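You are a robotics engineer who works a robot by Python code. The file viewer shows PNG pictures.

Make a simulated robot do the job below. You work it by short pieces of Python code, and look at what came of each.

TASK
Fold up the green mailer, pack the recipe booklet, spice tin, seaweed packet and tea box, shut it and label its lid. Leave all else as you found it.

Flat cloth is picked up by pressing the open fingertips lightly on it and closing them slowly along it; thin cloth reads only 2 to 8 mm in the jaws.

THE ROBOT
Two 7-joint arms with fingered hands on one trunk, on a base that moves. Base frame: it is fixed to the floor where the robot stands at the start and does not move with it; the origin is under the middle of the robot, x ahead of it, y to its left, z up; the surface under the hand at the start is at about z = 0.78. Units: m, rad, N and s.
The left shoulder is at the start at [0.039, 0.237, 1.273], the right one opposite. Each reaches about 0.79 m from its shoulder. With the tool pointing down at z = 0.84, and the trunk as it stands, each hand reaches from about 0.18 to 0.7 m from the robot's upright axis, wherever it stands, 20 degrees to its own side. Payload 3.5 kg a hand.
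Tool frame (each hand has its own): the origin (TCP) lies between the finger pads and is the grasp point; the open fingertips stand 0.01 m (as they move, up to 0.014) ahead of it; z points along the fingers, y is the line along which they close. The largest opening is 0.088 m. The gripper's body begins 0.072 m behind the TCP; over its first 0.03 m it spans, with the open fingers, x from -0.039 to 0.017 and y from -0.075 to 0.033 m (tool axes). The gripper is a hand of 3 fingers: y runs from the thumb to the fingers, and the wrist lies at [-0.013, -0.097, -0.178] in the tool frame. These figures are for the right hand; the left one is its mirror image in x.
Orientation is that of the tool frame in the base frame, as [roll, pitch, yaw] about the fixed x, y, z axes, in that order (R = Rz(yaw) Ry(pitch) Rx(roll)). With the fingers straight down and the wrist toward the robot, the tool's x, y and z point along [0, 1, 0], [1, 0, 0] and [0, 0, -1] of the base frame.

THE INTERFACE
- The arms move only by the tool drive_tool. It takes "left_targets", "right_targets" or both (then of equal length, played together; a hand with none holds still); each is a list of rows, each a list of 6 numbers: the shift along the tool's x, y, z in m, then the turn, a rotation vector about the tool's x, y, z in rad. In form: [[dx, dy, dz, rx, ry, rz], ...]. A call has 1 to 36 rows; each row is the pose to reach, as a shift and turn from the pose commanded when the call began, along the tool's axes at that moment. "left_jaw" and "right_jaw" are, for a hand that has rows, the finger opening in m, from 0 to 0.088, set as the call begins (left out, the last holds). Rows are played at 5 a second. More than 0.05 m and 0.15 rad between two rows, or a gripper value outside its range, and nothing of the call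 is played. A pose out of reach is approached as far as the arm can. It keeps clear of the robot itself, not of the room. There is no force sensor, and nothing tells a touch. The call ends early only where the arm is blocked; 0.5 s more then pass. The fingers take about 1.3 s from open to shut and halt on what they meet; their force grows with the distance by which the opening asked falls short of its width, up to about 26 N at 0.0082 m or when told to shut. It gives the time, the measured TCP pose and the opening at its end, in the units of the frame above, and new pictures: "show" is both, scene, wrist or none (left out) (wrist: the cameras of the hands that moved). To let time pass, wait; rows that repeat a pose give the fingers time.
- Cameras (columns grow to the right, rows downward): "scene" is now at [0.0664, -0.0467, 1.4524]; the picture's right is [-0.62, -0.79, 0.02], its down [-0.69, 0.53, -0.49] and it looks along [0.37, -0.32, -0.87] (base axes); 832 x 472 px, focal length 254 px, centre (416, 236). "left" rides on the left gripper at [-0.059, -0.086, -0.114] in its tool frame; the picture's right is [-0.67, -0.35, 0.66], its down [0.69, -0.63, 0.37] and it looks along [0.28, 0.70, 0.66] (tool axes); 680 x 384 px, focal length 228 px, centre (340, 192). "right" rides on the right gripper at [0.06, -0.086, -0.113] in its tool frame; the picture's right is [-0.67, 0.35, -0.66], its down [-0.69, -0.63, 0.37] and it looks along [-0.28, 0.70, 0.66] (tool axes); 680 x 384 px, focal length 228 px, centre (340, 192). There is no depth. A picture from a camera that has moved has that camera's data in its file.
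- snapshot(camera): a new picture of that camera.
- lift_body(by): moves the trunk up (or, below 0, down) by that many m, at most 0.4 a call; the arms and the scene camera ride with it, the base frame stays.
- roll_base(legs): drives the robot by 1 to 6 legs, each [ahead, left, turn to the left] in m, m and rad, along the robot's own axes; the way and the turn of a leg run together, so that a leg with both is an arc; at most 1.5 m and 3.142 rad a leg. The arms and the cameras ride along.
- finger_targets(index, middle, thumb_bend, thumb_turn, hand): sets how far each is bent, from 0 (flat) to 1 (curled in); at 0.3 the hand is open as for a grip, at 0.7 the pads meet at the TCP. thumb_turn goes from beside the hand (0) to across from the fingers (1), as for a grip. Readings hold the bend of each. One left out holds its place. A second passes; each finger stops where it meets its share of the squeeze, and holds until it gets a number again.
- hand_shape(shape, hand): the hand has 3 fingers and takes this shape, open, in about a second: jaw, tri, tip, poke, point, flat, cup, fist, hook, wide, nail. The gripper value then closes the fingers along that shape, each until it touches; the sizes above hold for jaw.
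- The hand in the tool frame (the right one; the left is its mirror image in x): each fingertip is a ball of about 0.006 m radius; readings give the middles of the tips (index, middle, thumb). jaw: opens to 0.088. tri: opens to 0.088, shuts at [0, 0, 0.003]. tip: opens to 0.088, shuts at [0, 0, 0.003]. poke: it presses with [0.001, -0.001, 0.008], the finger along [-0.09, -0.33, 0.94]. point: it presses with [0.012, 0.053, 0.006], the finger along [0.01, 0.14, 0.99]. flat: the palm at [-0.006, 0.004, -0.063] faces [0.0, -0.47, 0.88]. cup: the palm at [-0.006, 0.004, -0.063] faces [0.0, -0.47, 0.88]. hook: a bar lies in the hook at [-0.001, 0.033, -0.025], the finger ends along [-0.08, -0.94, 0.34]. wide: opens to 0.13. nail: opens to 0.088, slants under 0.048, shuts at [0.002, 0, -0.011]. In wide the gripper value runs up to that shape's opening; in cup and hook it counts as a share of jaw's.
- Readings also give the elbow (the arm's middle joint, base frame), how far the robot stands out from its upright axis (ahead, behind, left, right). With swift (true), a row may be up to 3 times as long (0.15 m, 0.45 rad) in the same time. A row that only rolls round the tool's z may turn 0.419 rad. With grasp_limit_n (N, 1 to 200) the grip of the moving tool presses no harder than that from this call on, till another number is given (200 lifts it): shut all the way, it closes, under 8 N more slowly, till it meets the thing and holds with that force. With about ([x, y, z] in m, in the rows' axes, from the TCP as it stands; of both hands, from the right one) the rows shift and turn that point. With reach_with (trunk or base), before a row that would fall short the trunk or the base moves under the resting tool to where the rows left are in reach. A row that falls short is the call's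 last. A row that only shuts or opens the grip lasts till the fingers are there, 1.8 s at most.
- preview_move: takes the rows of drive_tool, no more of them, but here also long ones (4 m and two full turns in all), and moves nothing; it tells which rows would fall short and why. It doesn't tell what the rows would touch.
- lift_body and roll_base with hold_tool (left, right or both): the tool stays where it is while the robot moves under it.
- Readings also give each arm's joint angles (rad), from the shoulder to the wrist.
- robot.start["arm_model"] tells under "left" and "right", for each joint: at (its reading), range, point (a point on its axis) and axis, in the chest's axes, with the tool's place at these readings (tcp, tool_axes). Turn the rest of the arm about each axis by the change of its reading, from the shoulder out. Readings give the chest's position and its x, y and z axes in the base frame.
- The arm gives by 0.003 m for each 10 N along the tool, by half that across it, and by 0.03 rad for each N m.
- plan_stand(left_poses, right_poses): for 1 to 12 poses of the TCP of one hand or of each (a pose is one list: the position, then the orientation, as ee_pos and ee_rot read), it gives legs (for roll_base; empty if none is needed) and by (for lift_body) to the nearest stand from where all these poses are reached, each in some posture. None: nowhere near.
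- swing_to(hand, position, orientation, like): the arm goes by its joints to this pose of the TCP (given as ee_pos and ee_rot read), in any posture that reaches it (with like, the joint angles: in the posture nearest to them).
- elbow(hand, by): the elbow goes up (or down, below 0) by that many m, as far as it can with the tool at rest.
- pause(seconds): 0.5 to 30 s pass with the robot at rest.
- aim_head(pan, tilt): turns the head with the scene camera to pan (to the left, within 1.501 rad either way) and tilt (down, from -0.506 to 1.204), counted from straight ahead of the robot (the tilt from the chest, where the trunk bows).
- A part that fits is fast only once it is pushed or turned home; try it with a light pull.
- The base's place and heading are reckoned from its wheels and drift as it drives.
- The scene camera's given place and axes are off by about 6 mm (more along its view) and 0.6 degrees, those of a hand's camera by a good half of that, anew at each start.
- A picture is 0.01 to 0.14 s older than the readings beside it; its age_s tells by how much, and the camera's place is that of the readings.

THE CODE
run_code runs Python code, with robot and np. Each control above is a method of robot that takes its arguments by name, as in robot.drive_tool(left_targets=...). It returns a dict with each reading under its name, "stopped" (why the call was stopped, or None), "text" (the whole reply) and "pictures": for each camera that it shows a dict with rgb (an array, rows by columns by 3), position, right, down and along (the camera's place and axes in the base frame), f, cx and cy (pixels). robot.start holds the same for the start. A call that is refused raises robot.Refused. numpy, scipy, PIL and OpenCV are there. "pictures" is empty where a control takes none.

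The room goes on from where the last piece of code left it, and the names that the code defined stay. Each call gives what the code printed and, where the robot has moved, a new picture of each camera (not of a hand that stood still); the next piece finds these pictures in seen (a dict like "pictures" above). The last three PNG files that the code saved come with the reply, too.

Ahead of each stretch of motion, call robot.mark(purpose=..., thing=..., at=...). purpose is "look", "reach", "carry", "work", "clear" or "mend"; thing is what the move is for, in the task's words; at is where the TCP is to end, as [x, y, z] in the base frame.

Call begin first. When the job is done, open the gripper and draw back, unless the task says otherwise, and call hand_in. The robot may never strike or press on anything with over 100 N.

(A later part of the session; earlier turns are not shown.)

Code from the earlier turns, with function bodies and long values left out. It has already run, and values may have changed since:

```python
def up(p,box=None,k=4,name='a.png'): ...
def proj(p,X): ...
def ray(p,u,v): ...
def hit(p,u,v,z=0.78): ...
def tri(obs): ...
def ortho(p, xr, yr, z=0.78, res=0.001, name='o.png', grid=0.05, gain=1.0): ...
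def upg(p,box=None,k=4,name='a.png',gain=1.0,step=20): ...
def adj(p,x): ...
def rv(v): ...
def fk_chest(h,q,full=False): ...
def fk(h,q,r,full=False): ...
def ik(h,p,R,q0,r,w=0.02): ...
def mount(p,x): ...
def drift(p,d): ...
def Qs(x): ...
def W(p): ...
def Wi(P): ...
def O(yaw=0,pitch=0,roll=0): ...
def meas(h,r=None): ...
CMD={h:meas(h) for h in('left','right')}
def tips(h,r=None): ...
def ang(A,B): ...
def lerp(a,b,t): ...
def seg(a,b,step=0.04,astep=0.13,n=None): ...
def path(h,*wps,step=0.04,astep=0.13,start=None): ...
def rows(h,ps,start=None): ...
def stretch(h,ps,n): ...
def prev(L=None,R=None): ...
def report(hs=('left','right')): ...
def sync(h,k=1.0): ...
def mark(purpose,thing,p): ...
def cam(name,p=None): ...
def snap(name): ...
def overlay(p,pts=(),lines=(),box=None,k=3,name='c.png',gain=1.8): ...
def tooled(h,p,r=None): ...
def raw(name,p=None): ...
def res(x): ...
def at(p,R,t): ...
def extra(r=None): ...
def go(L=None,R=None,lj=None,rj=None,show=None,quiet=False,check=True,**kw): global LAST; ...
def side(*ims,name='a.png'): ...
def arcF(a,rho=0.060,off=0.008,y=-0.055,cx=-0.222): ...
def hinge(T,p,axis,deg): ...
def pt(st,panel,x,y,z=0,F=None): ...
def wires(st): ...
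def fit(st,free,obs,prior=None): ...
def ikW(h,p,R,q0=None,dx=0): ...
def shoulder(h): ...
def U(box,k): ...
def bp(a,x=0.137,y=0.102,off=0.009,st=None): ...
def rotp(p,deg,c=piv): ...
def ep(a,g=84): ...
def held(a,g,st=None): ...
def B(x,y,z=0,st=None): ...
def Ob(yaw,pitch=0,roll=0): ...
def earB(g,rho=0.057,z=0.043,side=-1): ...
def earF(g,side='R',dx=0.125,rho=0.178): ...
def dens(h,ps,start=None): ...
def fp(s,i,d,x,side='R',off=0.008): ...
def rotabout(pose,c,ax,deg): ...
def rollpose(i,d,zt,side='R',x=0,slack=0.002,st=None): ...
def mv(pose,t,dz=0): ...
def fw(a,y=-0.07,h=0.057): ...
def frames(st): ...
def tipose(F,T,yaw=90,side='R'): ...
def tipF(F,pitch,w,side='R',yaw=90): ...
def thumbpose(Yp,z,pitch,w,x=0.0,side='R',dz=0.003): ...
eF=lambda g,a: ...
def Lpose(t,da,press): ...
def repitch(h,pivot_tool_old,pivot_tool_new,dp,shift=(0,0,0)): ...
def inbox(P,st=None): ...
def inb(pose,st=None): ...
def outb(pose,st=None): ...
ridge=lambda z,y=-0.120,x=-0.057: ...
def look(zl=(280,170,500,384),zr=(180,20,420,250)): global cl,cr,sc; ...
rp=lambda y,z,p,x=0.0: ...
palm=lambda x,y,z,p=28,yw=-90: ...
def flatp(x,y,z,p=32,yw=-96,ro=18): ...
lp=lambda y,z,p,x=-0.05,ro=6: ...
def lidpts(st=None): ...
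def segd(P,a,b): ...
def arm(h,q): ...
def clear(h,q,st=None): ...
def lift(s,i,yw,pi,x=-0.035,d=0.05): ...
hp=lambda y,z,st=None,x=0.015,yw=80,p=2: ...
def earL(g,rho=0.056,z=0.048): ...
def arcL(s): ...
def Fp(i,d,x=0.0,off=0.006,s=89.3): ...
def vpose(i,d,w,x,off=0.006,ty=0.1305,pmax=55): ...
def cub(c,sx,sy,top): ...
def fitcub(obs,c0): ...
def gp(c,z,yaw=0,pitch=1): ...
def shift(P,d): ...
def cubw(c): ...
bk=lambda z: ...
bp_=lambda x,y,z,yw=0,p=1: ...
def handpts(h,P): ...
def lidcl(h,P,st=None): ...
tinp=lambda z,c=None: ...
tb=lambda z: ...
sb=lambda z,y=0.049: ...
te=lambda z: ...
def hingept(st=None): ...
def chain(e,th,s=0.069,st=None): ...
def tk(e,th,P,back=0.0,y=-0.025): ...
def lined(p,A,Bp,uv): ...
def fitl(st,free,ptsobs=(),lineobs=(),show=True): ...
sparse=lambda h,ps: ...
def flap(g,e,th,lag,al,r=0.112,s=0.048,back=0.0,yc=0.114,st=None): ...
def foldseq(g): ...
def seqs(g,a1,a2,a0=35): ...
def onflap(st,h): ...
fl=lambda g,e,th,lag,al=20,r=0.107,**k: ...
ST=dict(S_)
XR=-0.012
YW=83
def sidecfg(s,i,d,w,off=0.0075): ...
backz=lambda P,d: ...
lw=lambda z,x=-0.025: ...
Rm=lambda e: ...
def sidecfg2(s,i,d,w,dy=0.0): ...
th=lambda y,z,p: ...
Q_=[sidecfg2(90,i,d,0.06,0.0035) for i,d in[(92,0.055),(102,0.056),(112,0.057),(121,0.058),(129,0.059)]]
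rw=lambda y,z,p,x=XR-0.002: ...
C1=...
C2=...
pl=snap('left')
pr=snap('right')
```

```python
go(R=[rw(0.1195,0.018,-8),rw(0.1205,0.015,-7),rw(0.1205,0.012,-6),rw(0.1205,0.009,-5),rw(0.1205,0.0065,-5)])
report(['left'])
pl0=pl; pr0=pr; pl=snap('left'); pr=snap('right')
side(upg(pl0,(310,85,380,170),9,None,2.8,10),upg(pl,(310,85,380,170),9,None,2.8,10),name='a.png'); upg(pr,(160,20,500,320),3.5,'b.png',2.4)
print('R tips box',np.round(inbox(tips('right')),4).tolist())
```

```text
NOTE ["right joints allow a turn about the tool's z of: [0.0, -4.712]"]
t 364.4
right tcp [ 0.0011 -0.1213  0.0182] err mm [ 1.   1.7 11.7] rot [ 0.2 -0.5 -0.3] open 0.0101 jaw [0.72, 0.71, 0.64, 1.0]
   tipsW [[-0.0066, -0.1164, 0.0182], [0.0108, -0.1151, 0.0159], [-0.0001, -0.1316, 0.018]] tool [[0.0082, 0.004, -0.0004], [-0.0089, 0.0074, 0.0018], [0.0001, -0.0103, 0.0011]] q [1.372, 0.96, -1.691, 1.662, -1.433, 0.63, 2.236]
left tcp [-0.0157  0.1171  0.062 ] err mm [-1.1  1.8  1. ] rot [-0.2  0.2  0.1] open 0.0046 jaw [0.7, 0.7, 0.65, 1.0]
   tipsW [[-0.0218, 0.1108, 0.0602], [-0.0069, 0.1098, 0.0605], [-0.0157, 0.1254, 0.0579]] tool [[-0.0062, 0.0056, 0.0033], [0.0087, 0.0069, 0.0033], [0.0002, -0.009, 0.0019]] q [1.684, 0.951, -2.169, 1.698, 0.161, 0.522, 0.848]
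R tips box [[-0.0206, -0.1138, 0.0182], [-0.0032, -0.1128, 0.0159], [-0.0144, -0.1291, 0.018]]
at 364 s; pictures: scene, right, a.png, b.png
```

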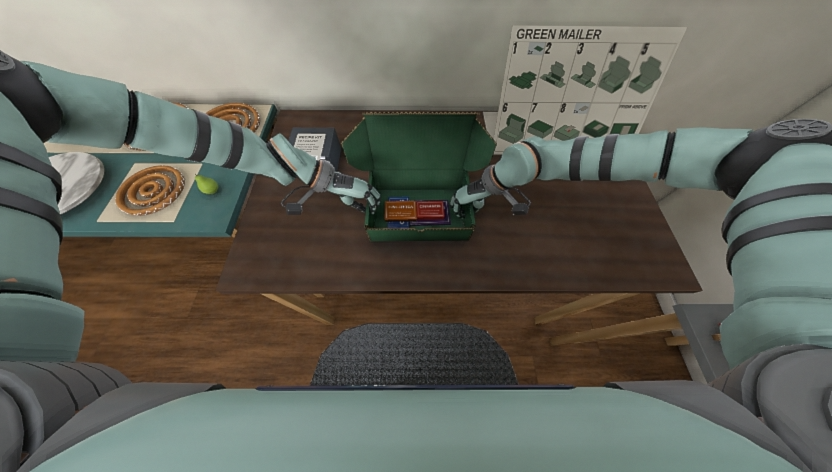

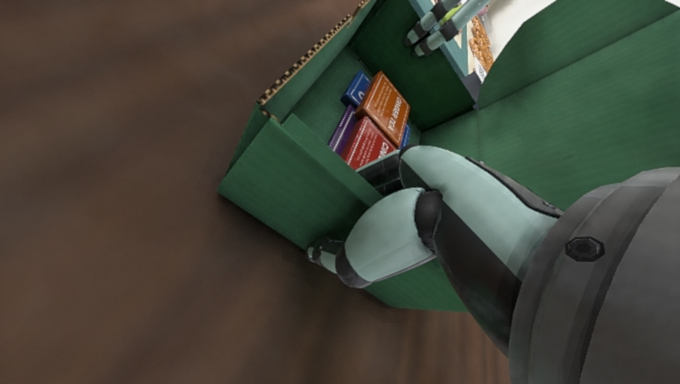

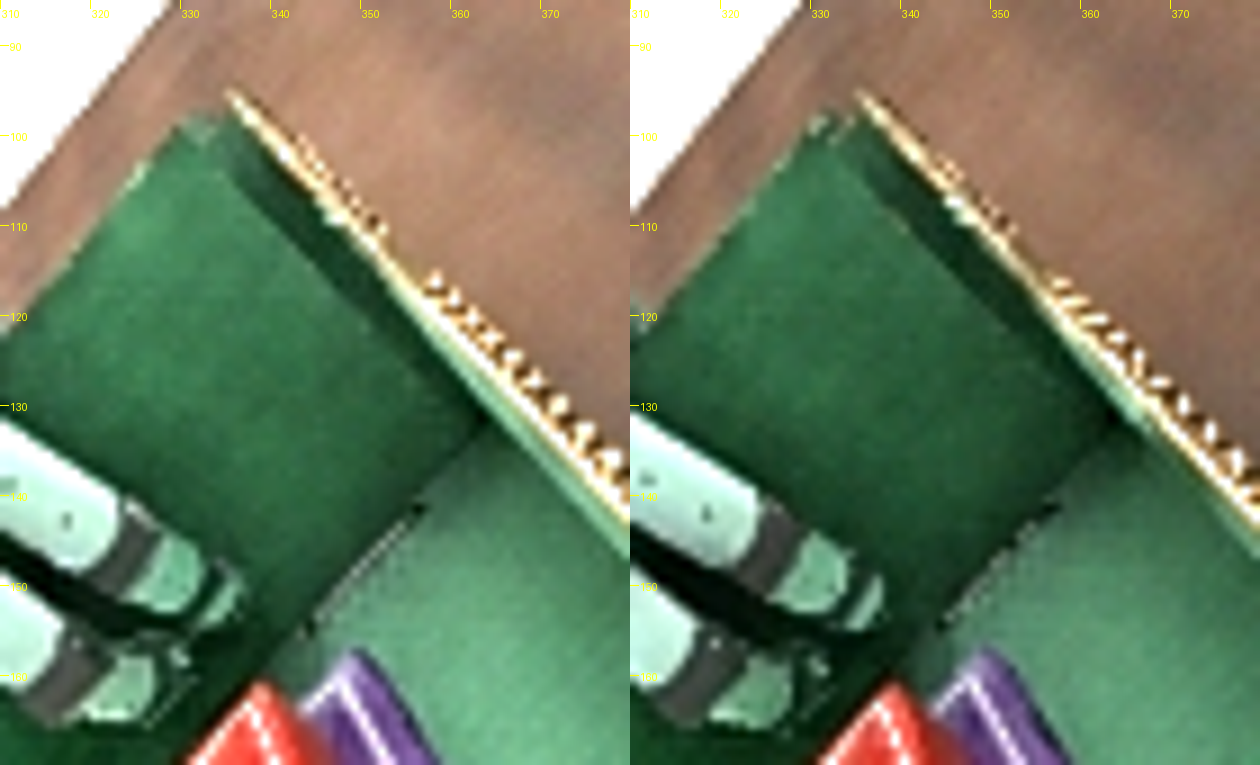

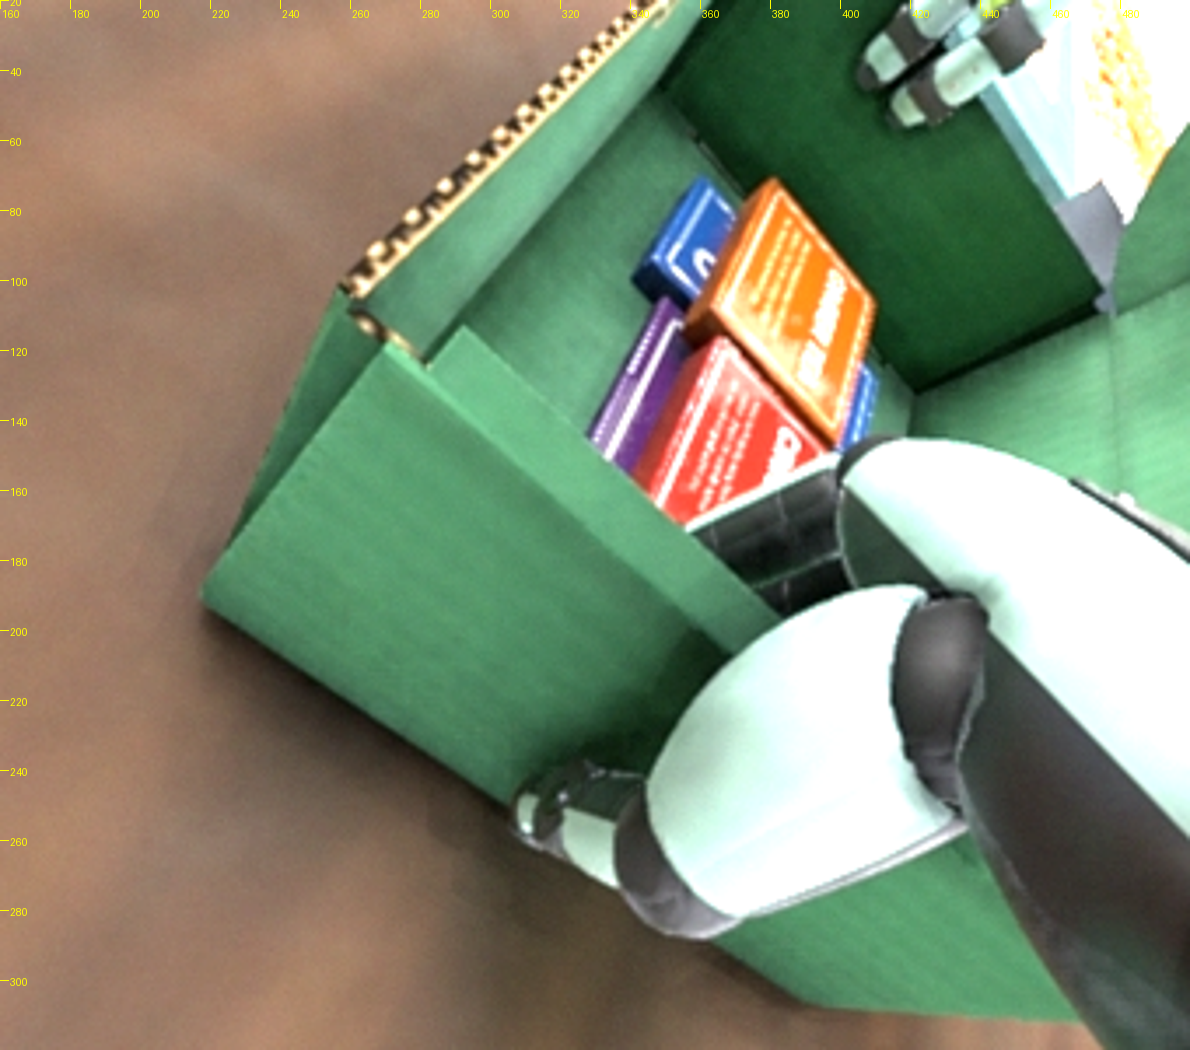

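```python
go(R=[rw(0.1205,0.004,-4),rw(0.1205,0.002,-3),rw(0.1205,0.0005,-2)])
pl1=pl; pl=snap('left'); pr=snap('right')
side(upg(pl0,(325,90,375,165),9,None,2.8,10),upg(pl1,(325,90,375,165),9,None,2.8,10),upg(pl,(325,90,375,165),9,None,2.8,10),name='a.png'); upg(pr,(160,20,500,320),3.5,'b.png',2.4)
print('R tips box',np.round(inbox(tips('right')),4).tolist())
```

```text
NOTE ["right joints allow a turn about the tool's z of: [0.0, -4.712]"]
t 365.4
right tcp [-0.0001 -0.1204  0.0124] err mm [-0.2  2.7 11.9] rot [-0.  -0.3 -0.1] open 0.0101 jaw [0.72, 0.71, 0.64, 1.0]
   tipsW [[-0.0078, -0.1155, 0.0126], [0.0096, -0.114, 0.0104], [0.0009, -0.1302, 0.0111]] tool [[0.0082, 0.004, -0.0004], [-0.0089, 0.0074, 0.0018], [-0.002, -0.0096, 0.0016]] q [1.314, 0.967, -1.644, 1.642, -1.375, 0.618, 2.143]
R tips box [[-0.0218, -0.1128, 0.0126], [-0.0044, -0.1117, 0.0104], [-0.0134, -0.1277, 0.0111]]
at 365 s; pictures: scene, right, a.png, b.png
```

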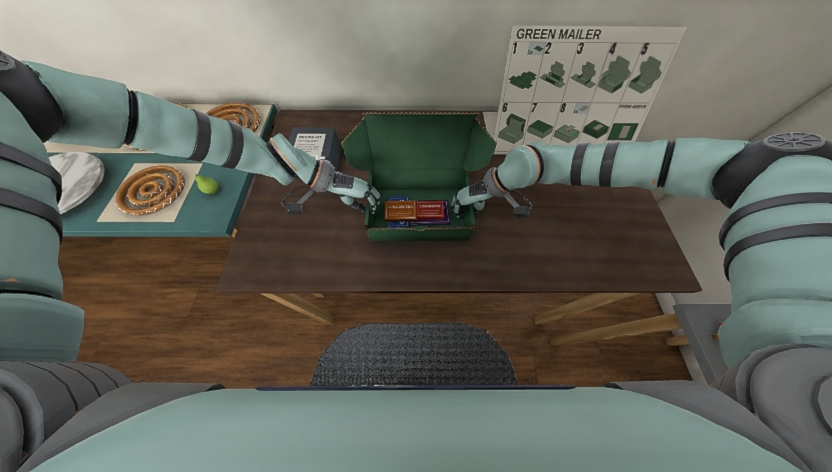

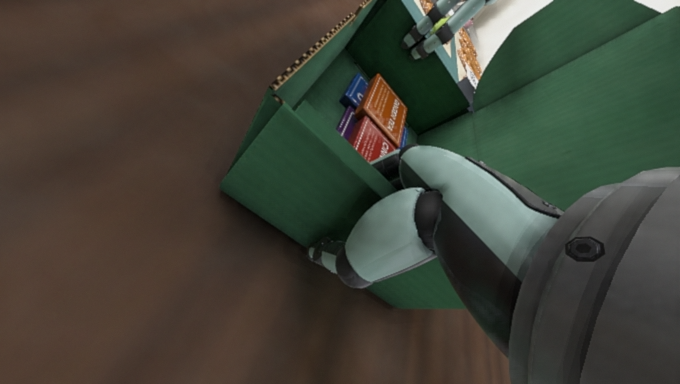

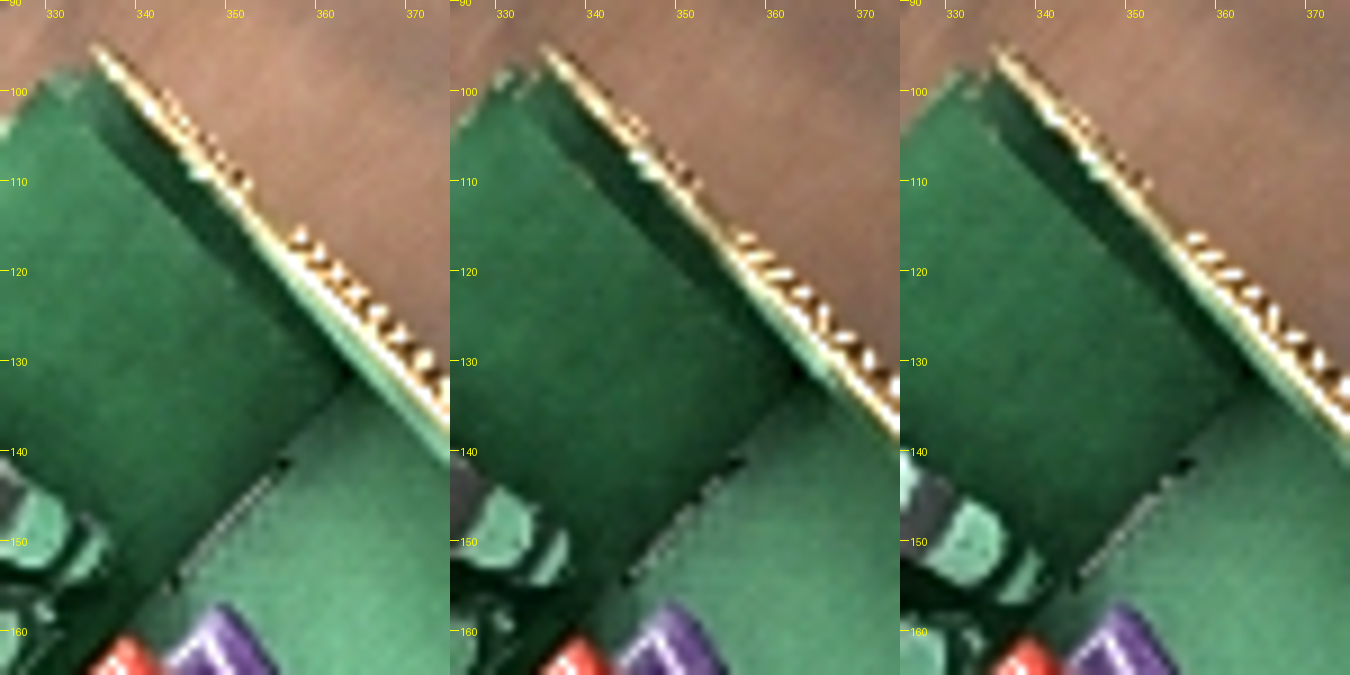

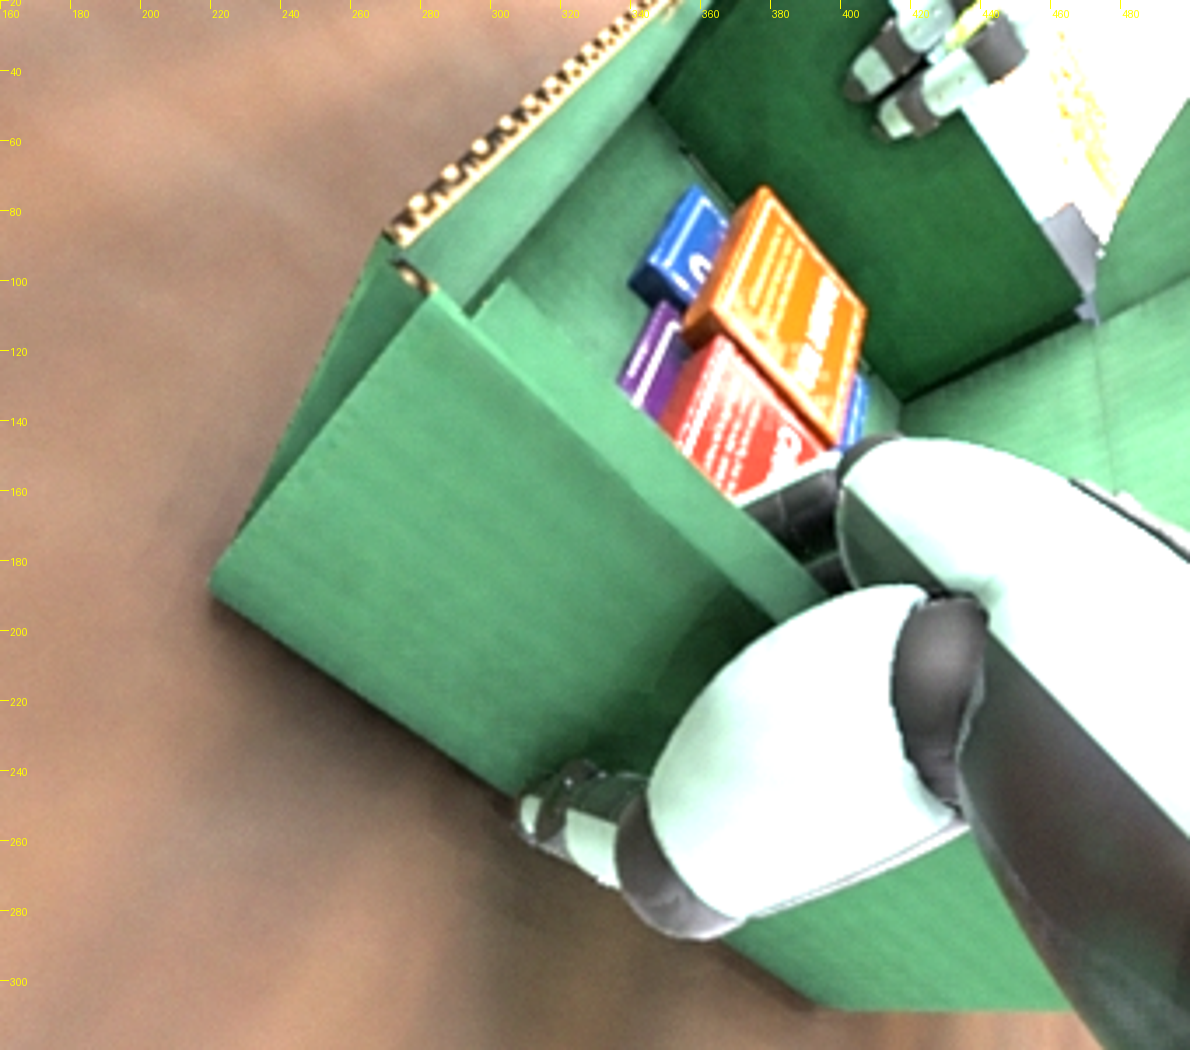

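```python
go(R=[rw(0.1195,0.008,0),rw(0.119,0.014,4),rw(0.119,0.017,8),rw(0.119,0.017,12),rw(0.119,0.013,12),rw(0.119,0.009,12),rw(0.119,0.005,12),rw(0.119,0.002,12)],rj=0.0,grasp_limit_n=11)
pl2=pl; pl=snap('left'); pr=snap('right')
side(upg(pl0,(325,90,375,165),9,None,2.8,10),upg(pl2,(325,90,375,165),9,None,2.8,10),upg(pl,(325,90,375,165),9,None,2.8,10),name='a.png'); upg(pr,(160,20,500,320),3.5,'b.png',2.4)
print('R tips box',np.round(inbox(tips('right')),4).tolist())
```

```text
NOTE ["right joints allow a turn about the tool's z of: [0.349, -4.363]"]
t 367.2
right tcp [-0.0007 -0.1226  0.0116] err mm [-0.8 -1.   9.6] rot [ 0.4 -0.3  0.2] open 0.0116 jaw [0.7, 0.67, 0.64, 1.0]
   tipsW [[-0.0038, -0.1139, 0.0114], [0.0089, -0.1137, 0.0108], [0.0002, -0.1307, 0.0089]] tool [[0.0039, 0.0081, 0.002], [-0.0087, 0.0094, 0.0029], [-0.0018, -0.0084, 0.0009]] q [1.047, 1.009, -1.372, 1.592, -1.096, 0.653, 1.696]
R tips box [[-0.0177, -0.1113, 0.0114], [-0.005, -0.1113, 0.0108], [-0.014, -0.1282, 0.0089]]
at 367 s; pictures: scene, right, a.png, b.png
```

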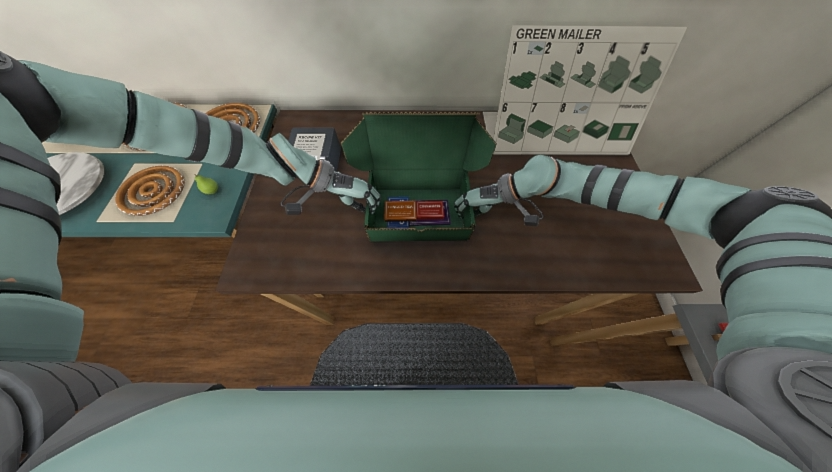

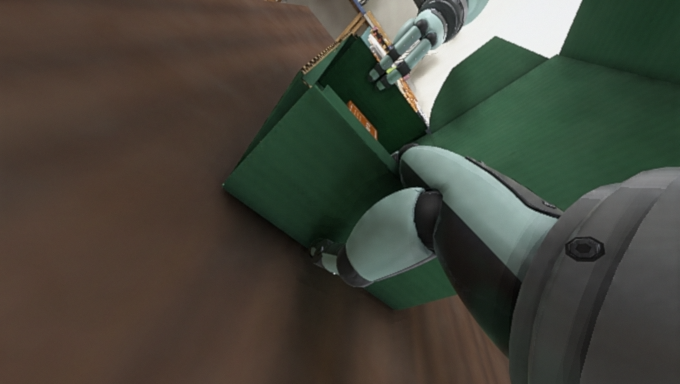

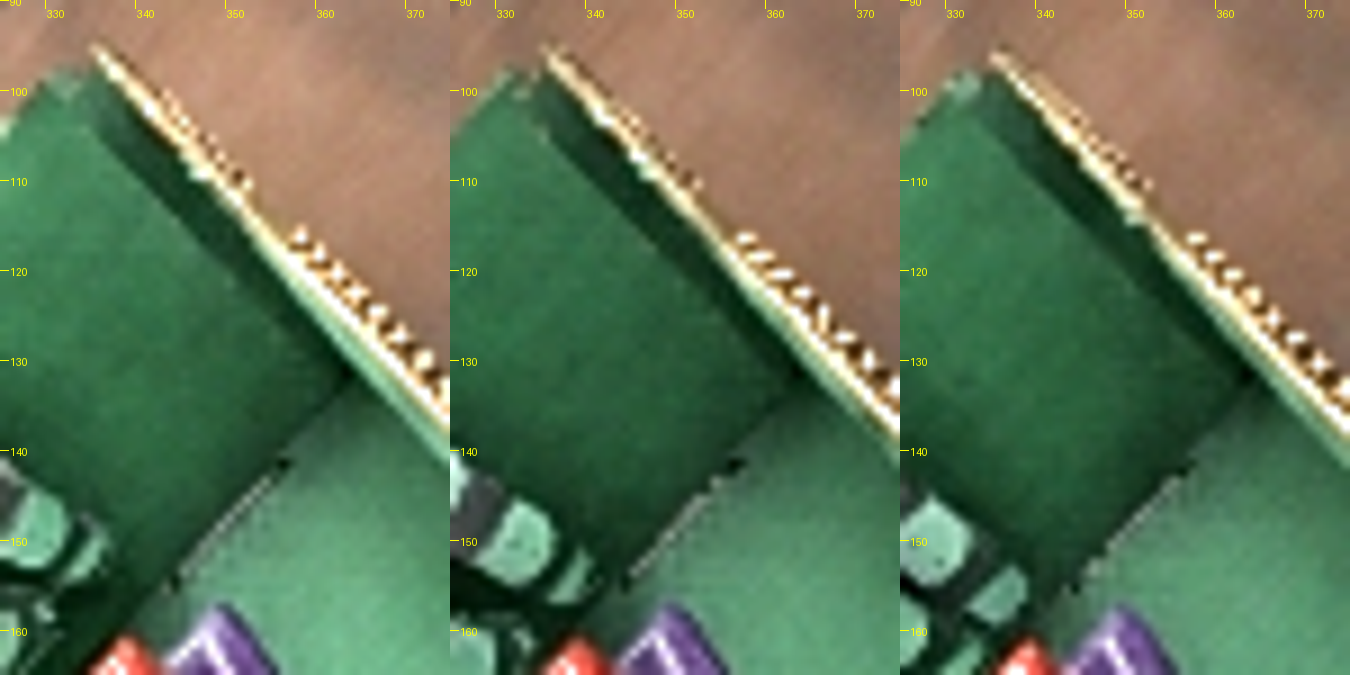

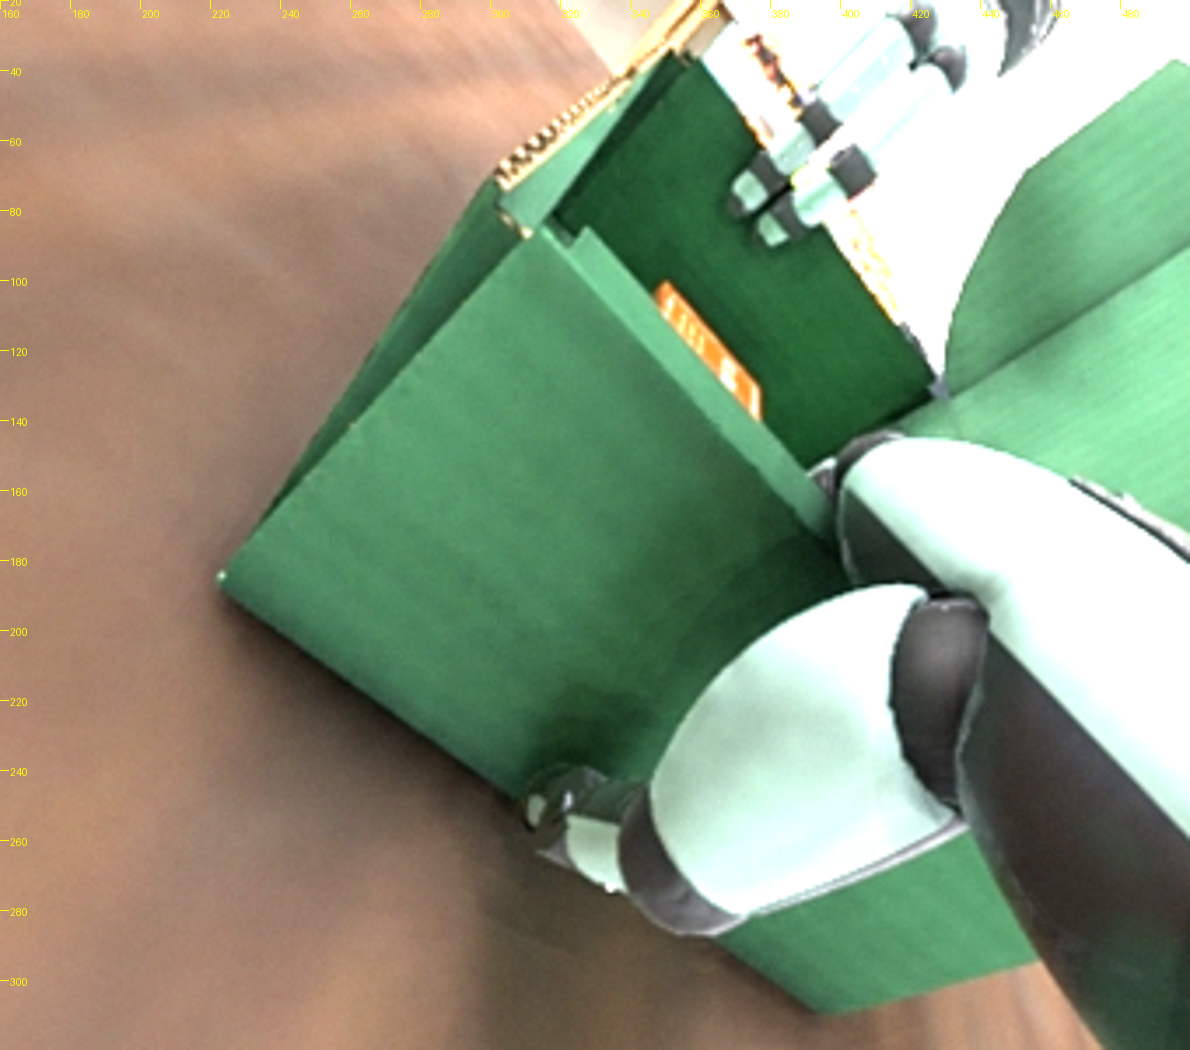

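```python
go(R=[rw(0.119,-0.001,12),rw(0.119,-0.0035,12)])
pl3=snap('left')
mark('clear','green mailer',rw(0.119,0.07,12)[0])
go(R=[rw(0.119,0.004,12),rw(0.119,0.0125,11)],quiet=True)
go(R=[CMD['right']],rj=0.032,quiet=True)
go(R=dens('right',[rw(0.119,0.035,11),rw(0.119,0.062,12)]))
pl=snap('left'); pr=snap('right'); ps=snap('scene')
side(upg(pl3,(315,90,375,195),8,None,2.8,10),upg(pl,(315,90,375,195),8,None,2.8,10),name='a.png'); upg(pr,(160,20,500,384),3,'b.png',2.4); upg(ps,(355,155,485,250),9,'c.png',2.0,10)
```

```text
NOTE ["right joints allow a turn about the tool's z of: [0.349, -4.363]"]
t 368.0
right tcp [ 0.0001 -0.1223  0.0096] err mm [ 0.  -0.7 13.1] rot [ 0.3 -0.5  0.2] open 0.0129 jaw [0.7, 0.68, 0.64, 1.0]
   tipsW [[-0.0038, -0.1135, 0.0082], [0.0104, -0.1124, 0.0093], [0.0002, -0.1306, 0.0071]] tool [[0.0048, 0.0078, 0.0031], [-0.0092, 0.0105, 0.0027], [-0.0009, -0.0086, 0.0007]] q [1.044, 1.004, -1.37, 1.583, -1.094, 0.653, 1.689]
NOTE ["right joints allow a turn about the tool's z of: [0.175, -4.363]"]
NOTE ["right joints allow a turn about the tool's z of: [0.175, -4.363]"]
NOTE ["right joints allow a turn about the tool's z of: [0.175, -4.363]"]
t 371.1
right tcp [-0.0018 -0.1227  0.062 ] err mm [-1.9 -1.1  0. ] rot [ 0.1 -0.2  0. ] open 0.0312 jaw [0.55, 0.56, 0.56, 1.0]
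   tipsW [[-0.0045, -0.0999, 0.0636], [0.0101, -0.1024, 0.0631], [-0.0046, -0.1444, 0.055]] tool [[0.0051, 0.0222, 0.0031], [-0.0097, 0.0212, 0.0035], [0.0005, -0.0229, 0.0022]] q [1.147, 1.105, -1.389, 1.724, -1.117, 0.656, 1.827]
at 371 s; pictures: scene, right, a.png, b.png, c.png
```

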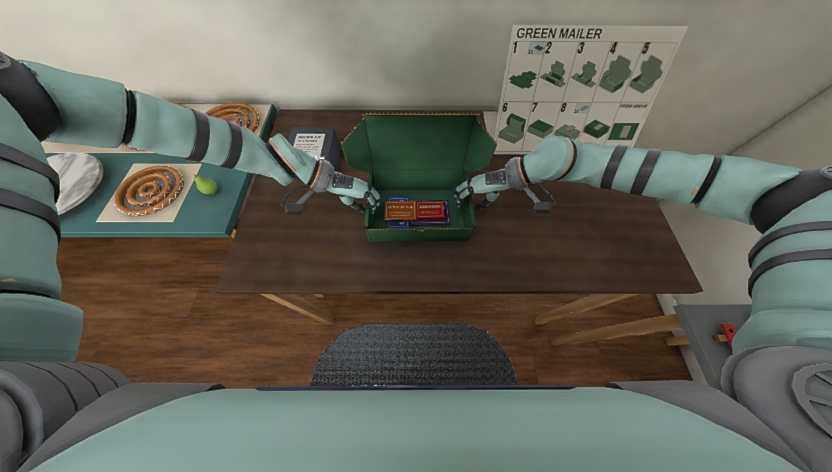

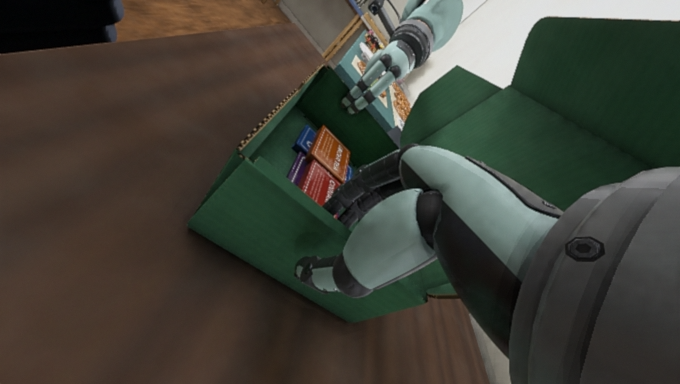

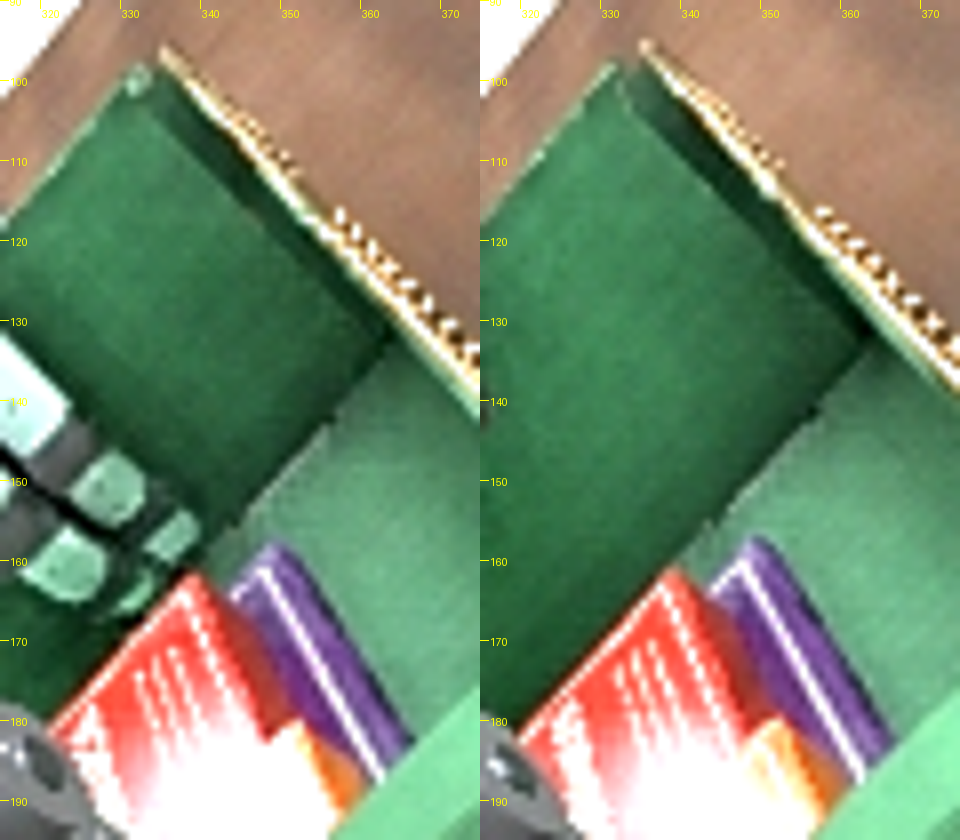

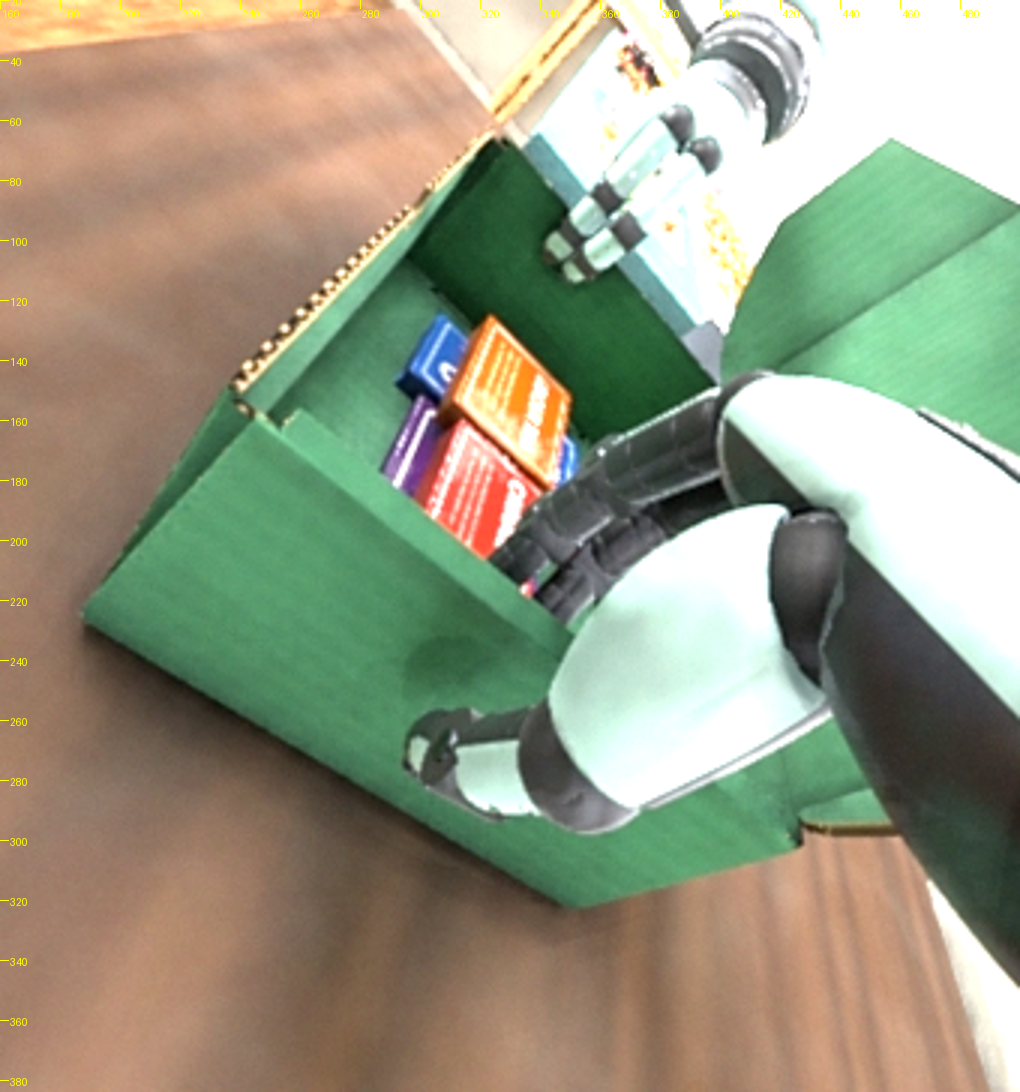

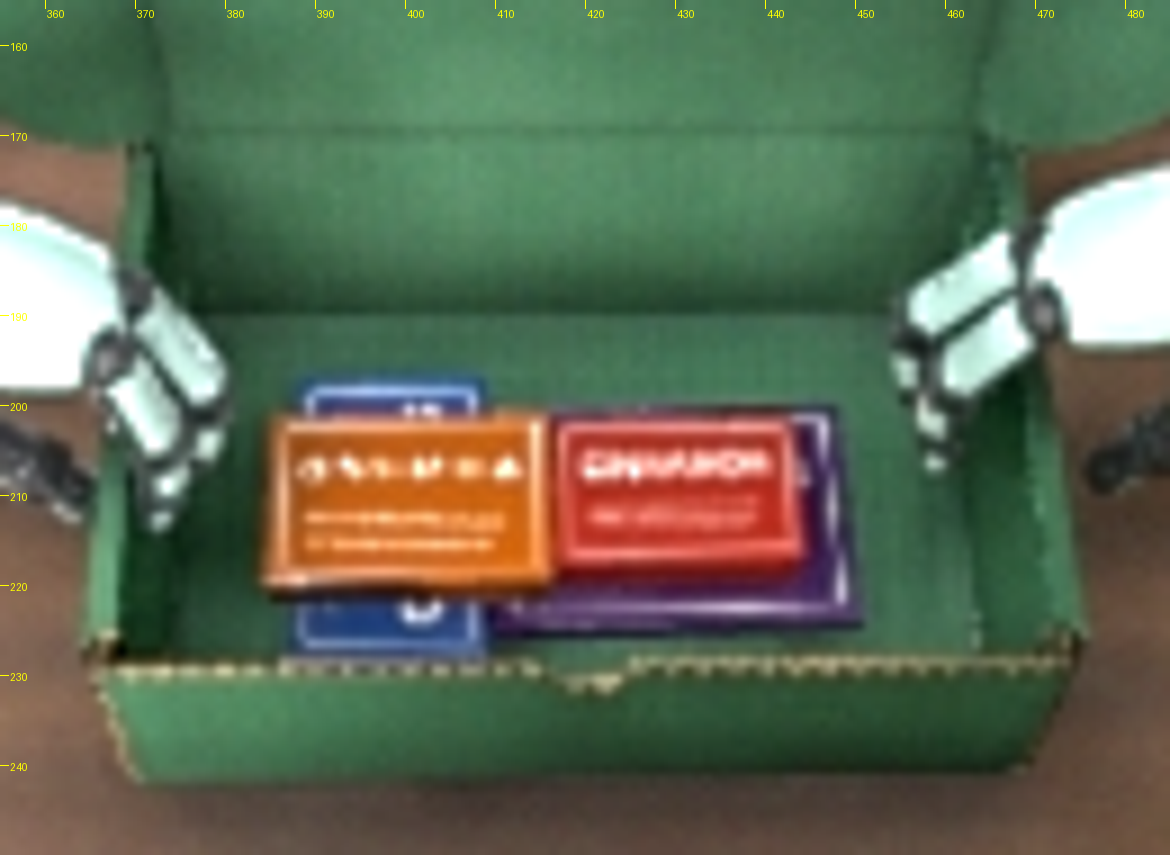

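```python
pr0=pr
lw2=lambda z,x=-0.043:outb((np.array([x,0.1195,z]),O(-90,12)))
mark('work','green mailer',lw2(0.01)[0])
go(L=dens('left',[lw2(0.058,-0.03),lw2(0.04,-0.041),lw2(0.022),lw2(0.014)]),lj=0.02,quiet=True)
go(L=[lw2(0.012),lw2(0.009),lw2(0.005),lw2(0.001),lw2(-0.0035)],lj=0.0,grasp_limit_n=11)
pr=snap('right'); pl=snap('left')
side(upg(pr0,(285,90,375,180),7,None,3.5,10),upg(pr,(285,90,375,180),7,None,3.5,10),name='a.png')
print('L tips box',np.round(inbox(tips('left')),4).tolist())
```

```text
NOTE ["left joints allow a turn about the tool's z of: [4.189, -2.793]"]
NOTE ["left joints allow a turn about the tool's z of: [4.189, -2.967]"]
t 373.8
left tcp [-0.0344  0.1161  0.0103] err mm [-1.8 -0.4 13.8] rot [-0.3 -0.1 -0. ] open 0.0088 jaw [0.7, 0.69, 0.65, 1.0]
   tipsW [[-0.0388, 0.1084, 0.0101], [-0.0238, 0.1088, 0.0088], [-0.0347, 0.126, 0.0069]] tool [[-0.0045, 0.0074, 0.0018], [0.0105, 0.0069, 0.0031], [-0.0001, -0.0104, 0.0012]] q [1.548, 0.904, -2.129, 1.665, 0.164, 0.438, 0.799]
L tips box [[-0.0493, 0.1115, 0.0101], [-0.0343, 0.1117, 0.0088], [-0.0449, 0.129, 0.0069]]
at 374 s; pictures: scene, left, a.png
```

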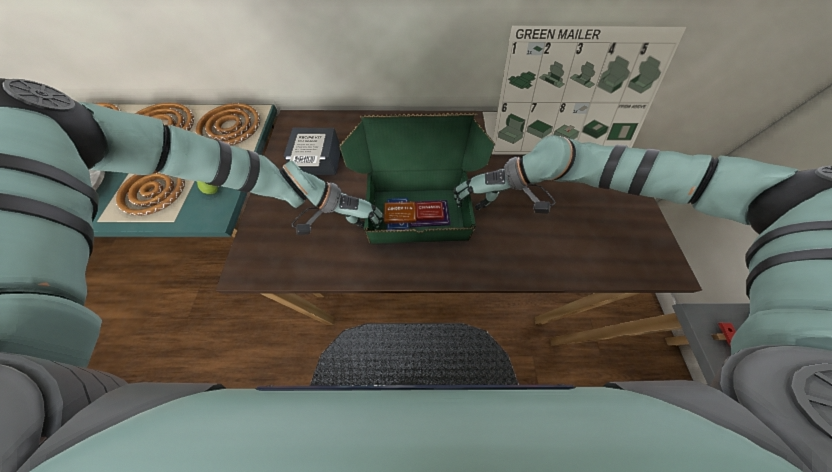

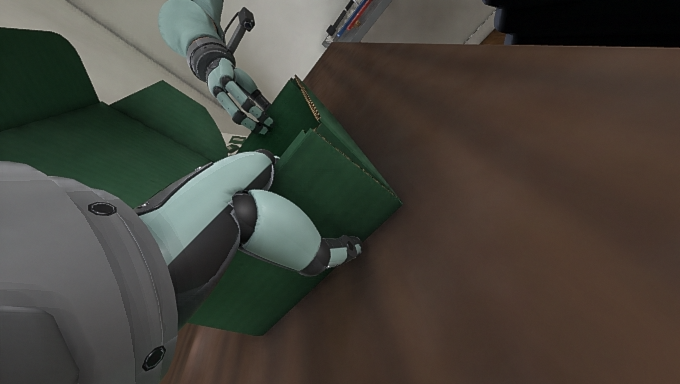

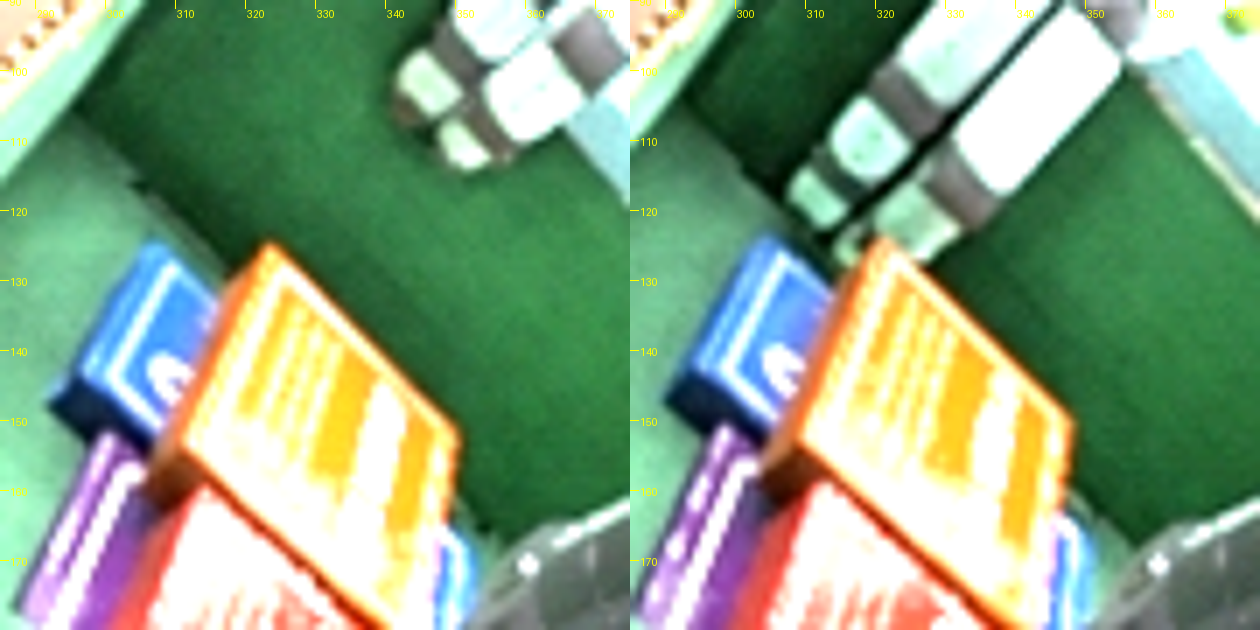

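```python
mark('clear','green mailer',lw2(0.1)[0])
go(L=[lw2(0.004),lw2(0.0125)],quiet=True)
go(L=[CMD['left']],lj=0.022,quiet=True)
go(L=dens('left',[lw2(0.04),lw2(0.075,-0.04),lw2(0.105,-0.035)]),R=dens('right',[rw(0.119,0.08,12),rw(0.121,0.105,12,x=-0.025)]),lj=0.04,rj=0.04)
ps=snap('scene'); pl=snap('left'); pr=snap('right')
ST.update(sR=89.5,iR=181,kR=-2,kL=-2)
overlay(pl,[],wires(ST),(80,40,520,384),2.8,'a.png',2.4); overlay(pr,[],wires(ST),(160,40,600,384),2.8,'b.png',2.4); upg(ps,(330,100,510,250),7,'c.png',1.9,10)
```

```text
NOTE ["left joints allow a turn about the tool's z of: [4.189, -2.793]"]
NOTE ["left joints allow a turn about the tool's z of: [4.189, -2.793]"]
NOTE ["left joints allow a turn about the tool's z of: [4.538, -2.094]", "right joints allow a turn about the tool's z of: [0.175, -4.538]"]
t 377.3
left tcp [-0.025   0.1183  0.1065] err mm [-0.4  1.6  1.5] rot [-0.2  0.1  0. ] open 0.0405 jaw [0.52, 0.52, 0.5, 1.0]
   tipsW [[-0.0303, 0.0927, 0.1088], [-0.0149, 0.0924, 0.1091], [-0.0256, 0.1445, 0.0986]] tool [[-0.0057, 0.0254, 0.0032], [0.0097, 0.026, 0.003], [-0.0002, -0.0273, 0.0022]] q [1.857, 1.012, -2.246, 1.838, 0.148, 0.48, 0.949]
right tcp [-0.0117 -0.1251  0.105 ] err mm [-0.8 -1.4 -0. ] rot [ 0.1 -0.1  0.1] open 0.0383 jaw [0.52, 0.51, 0.53, 1.0]
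   tipsW [[-0.0142, -0.0988, 0.1071], [0.0007, -0.1008, 0.108], [-0.0139, -0.1506, 0.0962]] tool [[0.0052, 0.0258, 0.0034], [-0.0098, 0.0255, 0.0024], [-0.0005, -0.0268, 0.0032]] q [1.222, 1.196, -1.391, 1.845, -1.131, 0.668, 1.927]
at 377 s; pictures: scene, right, left, a.png, b.png, c.png
```

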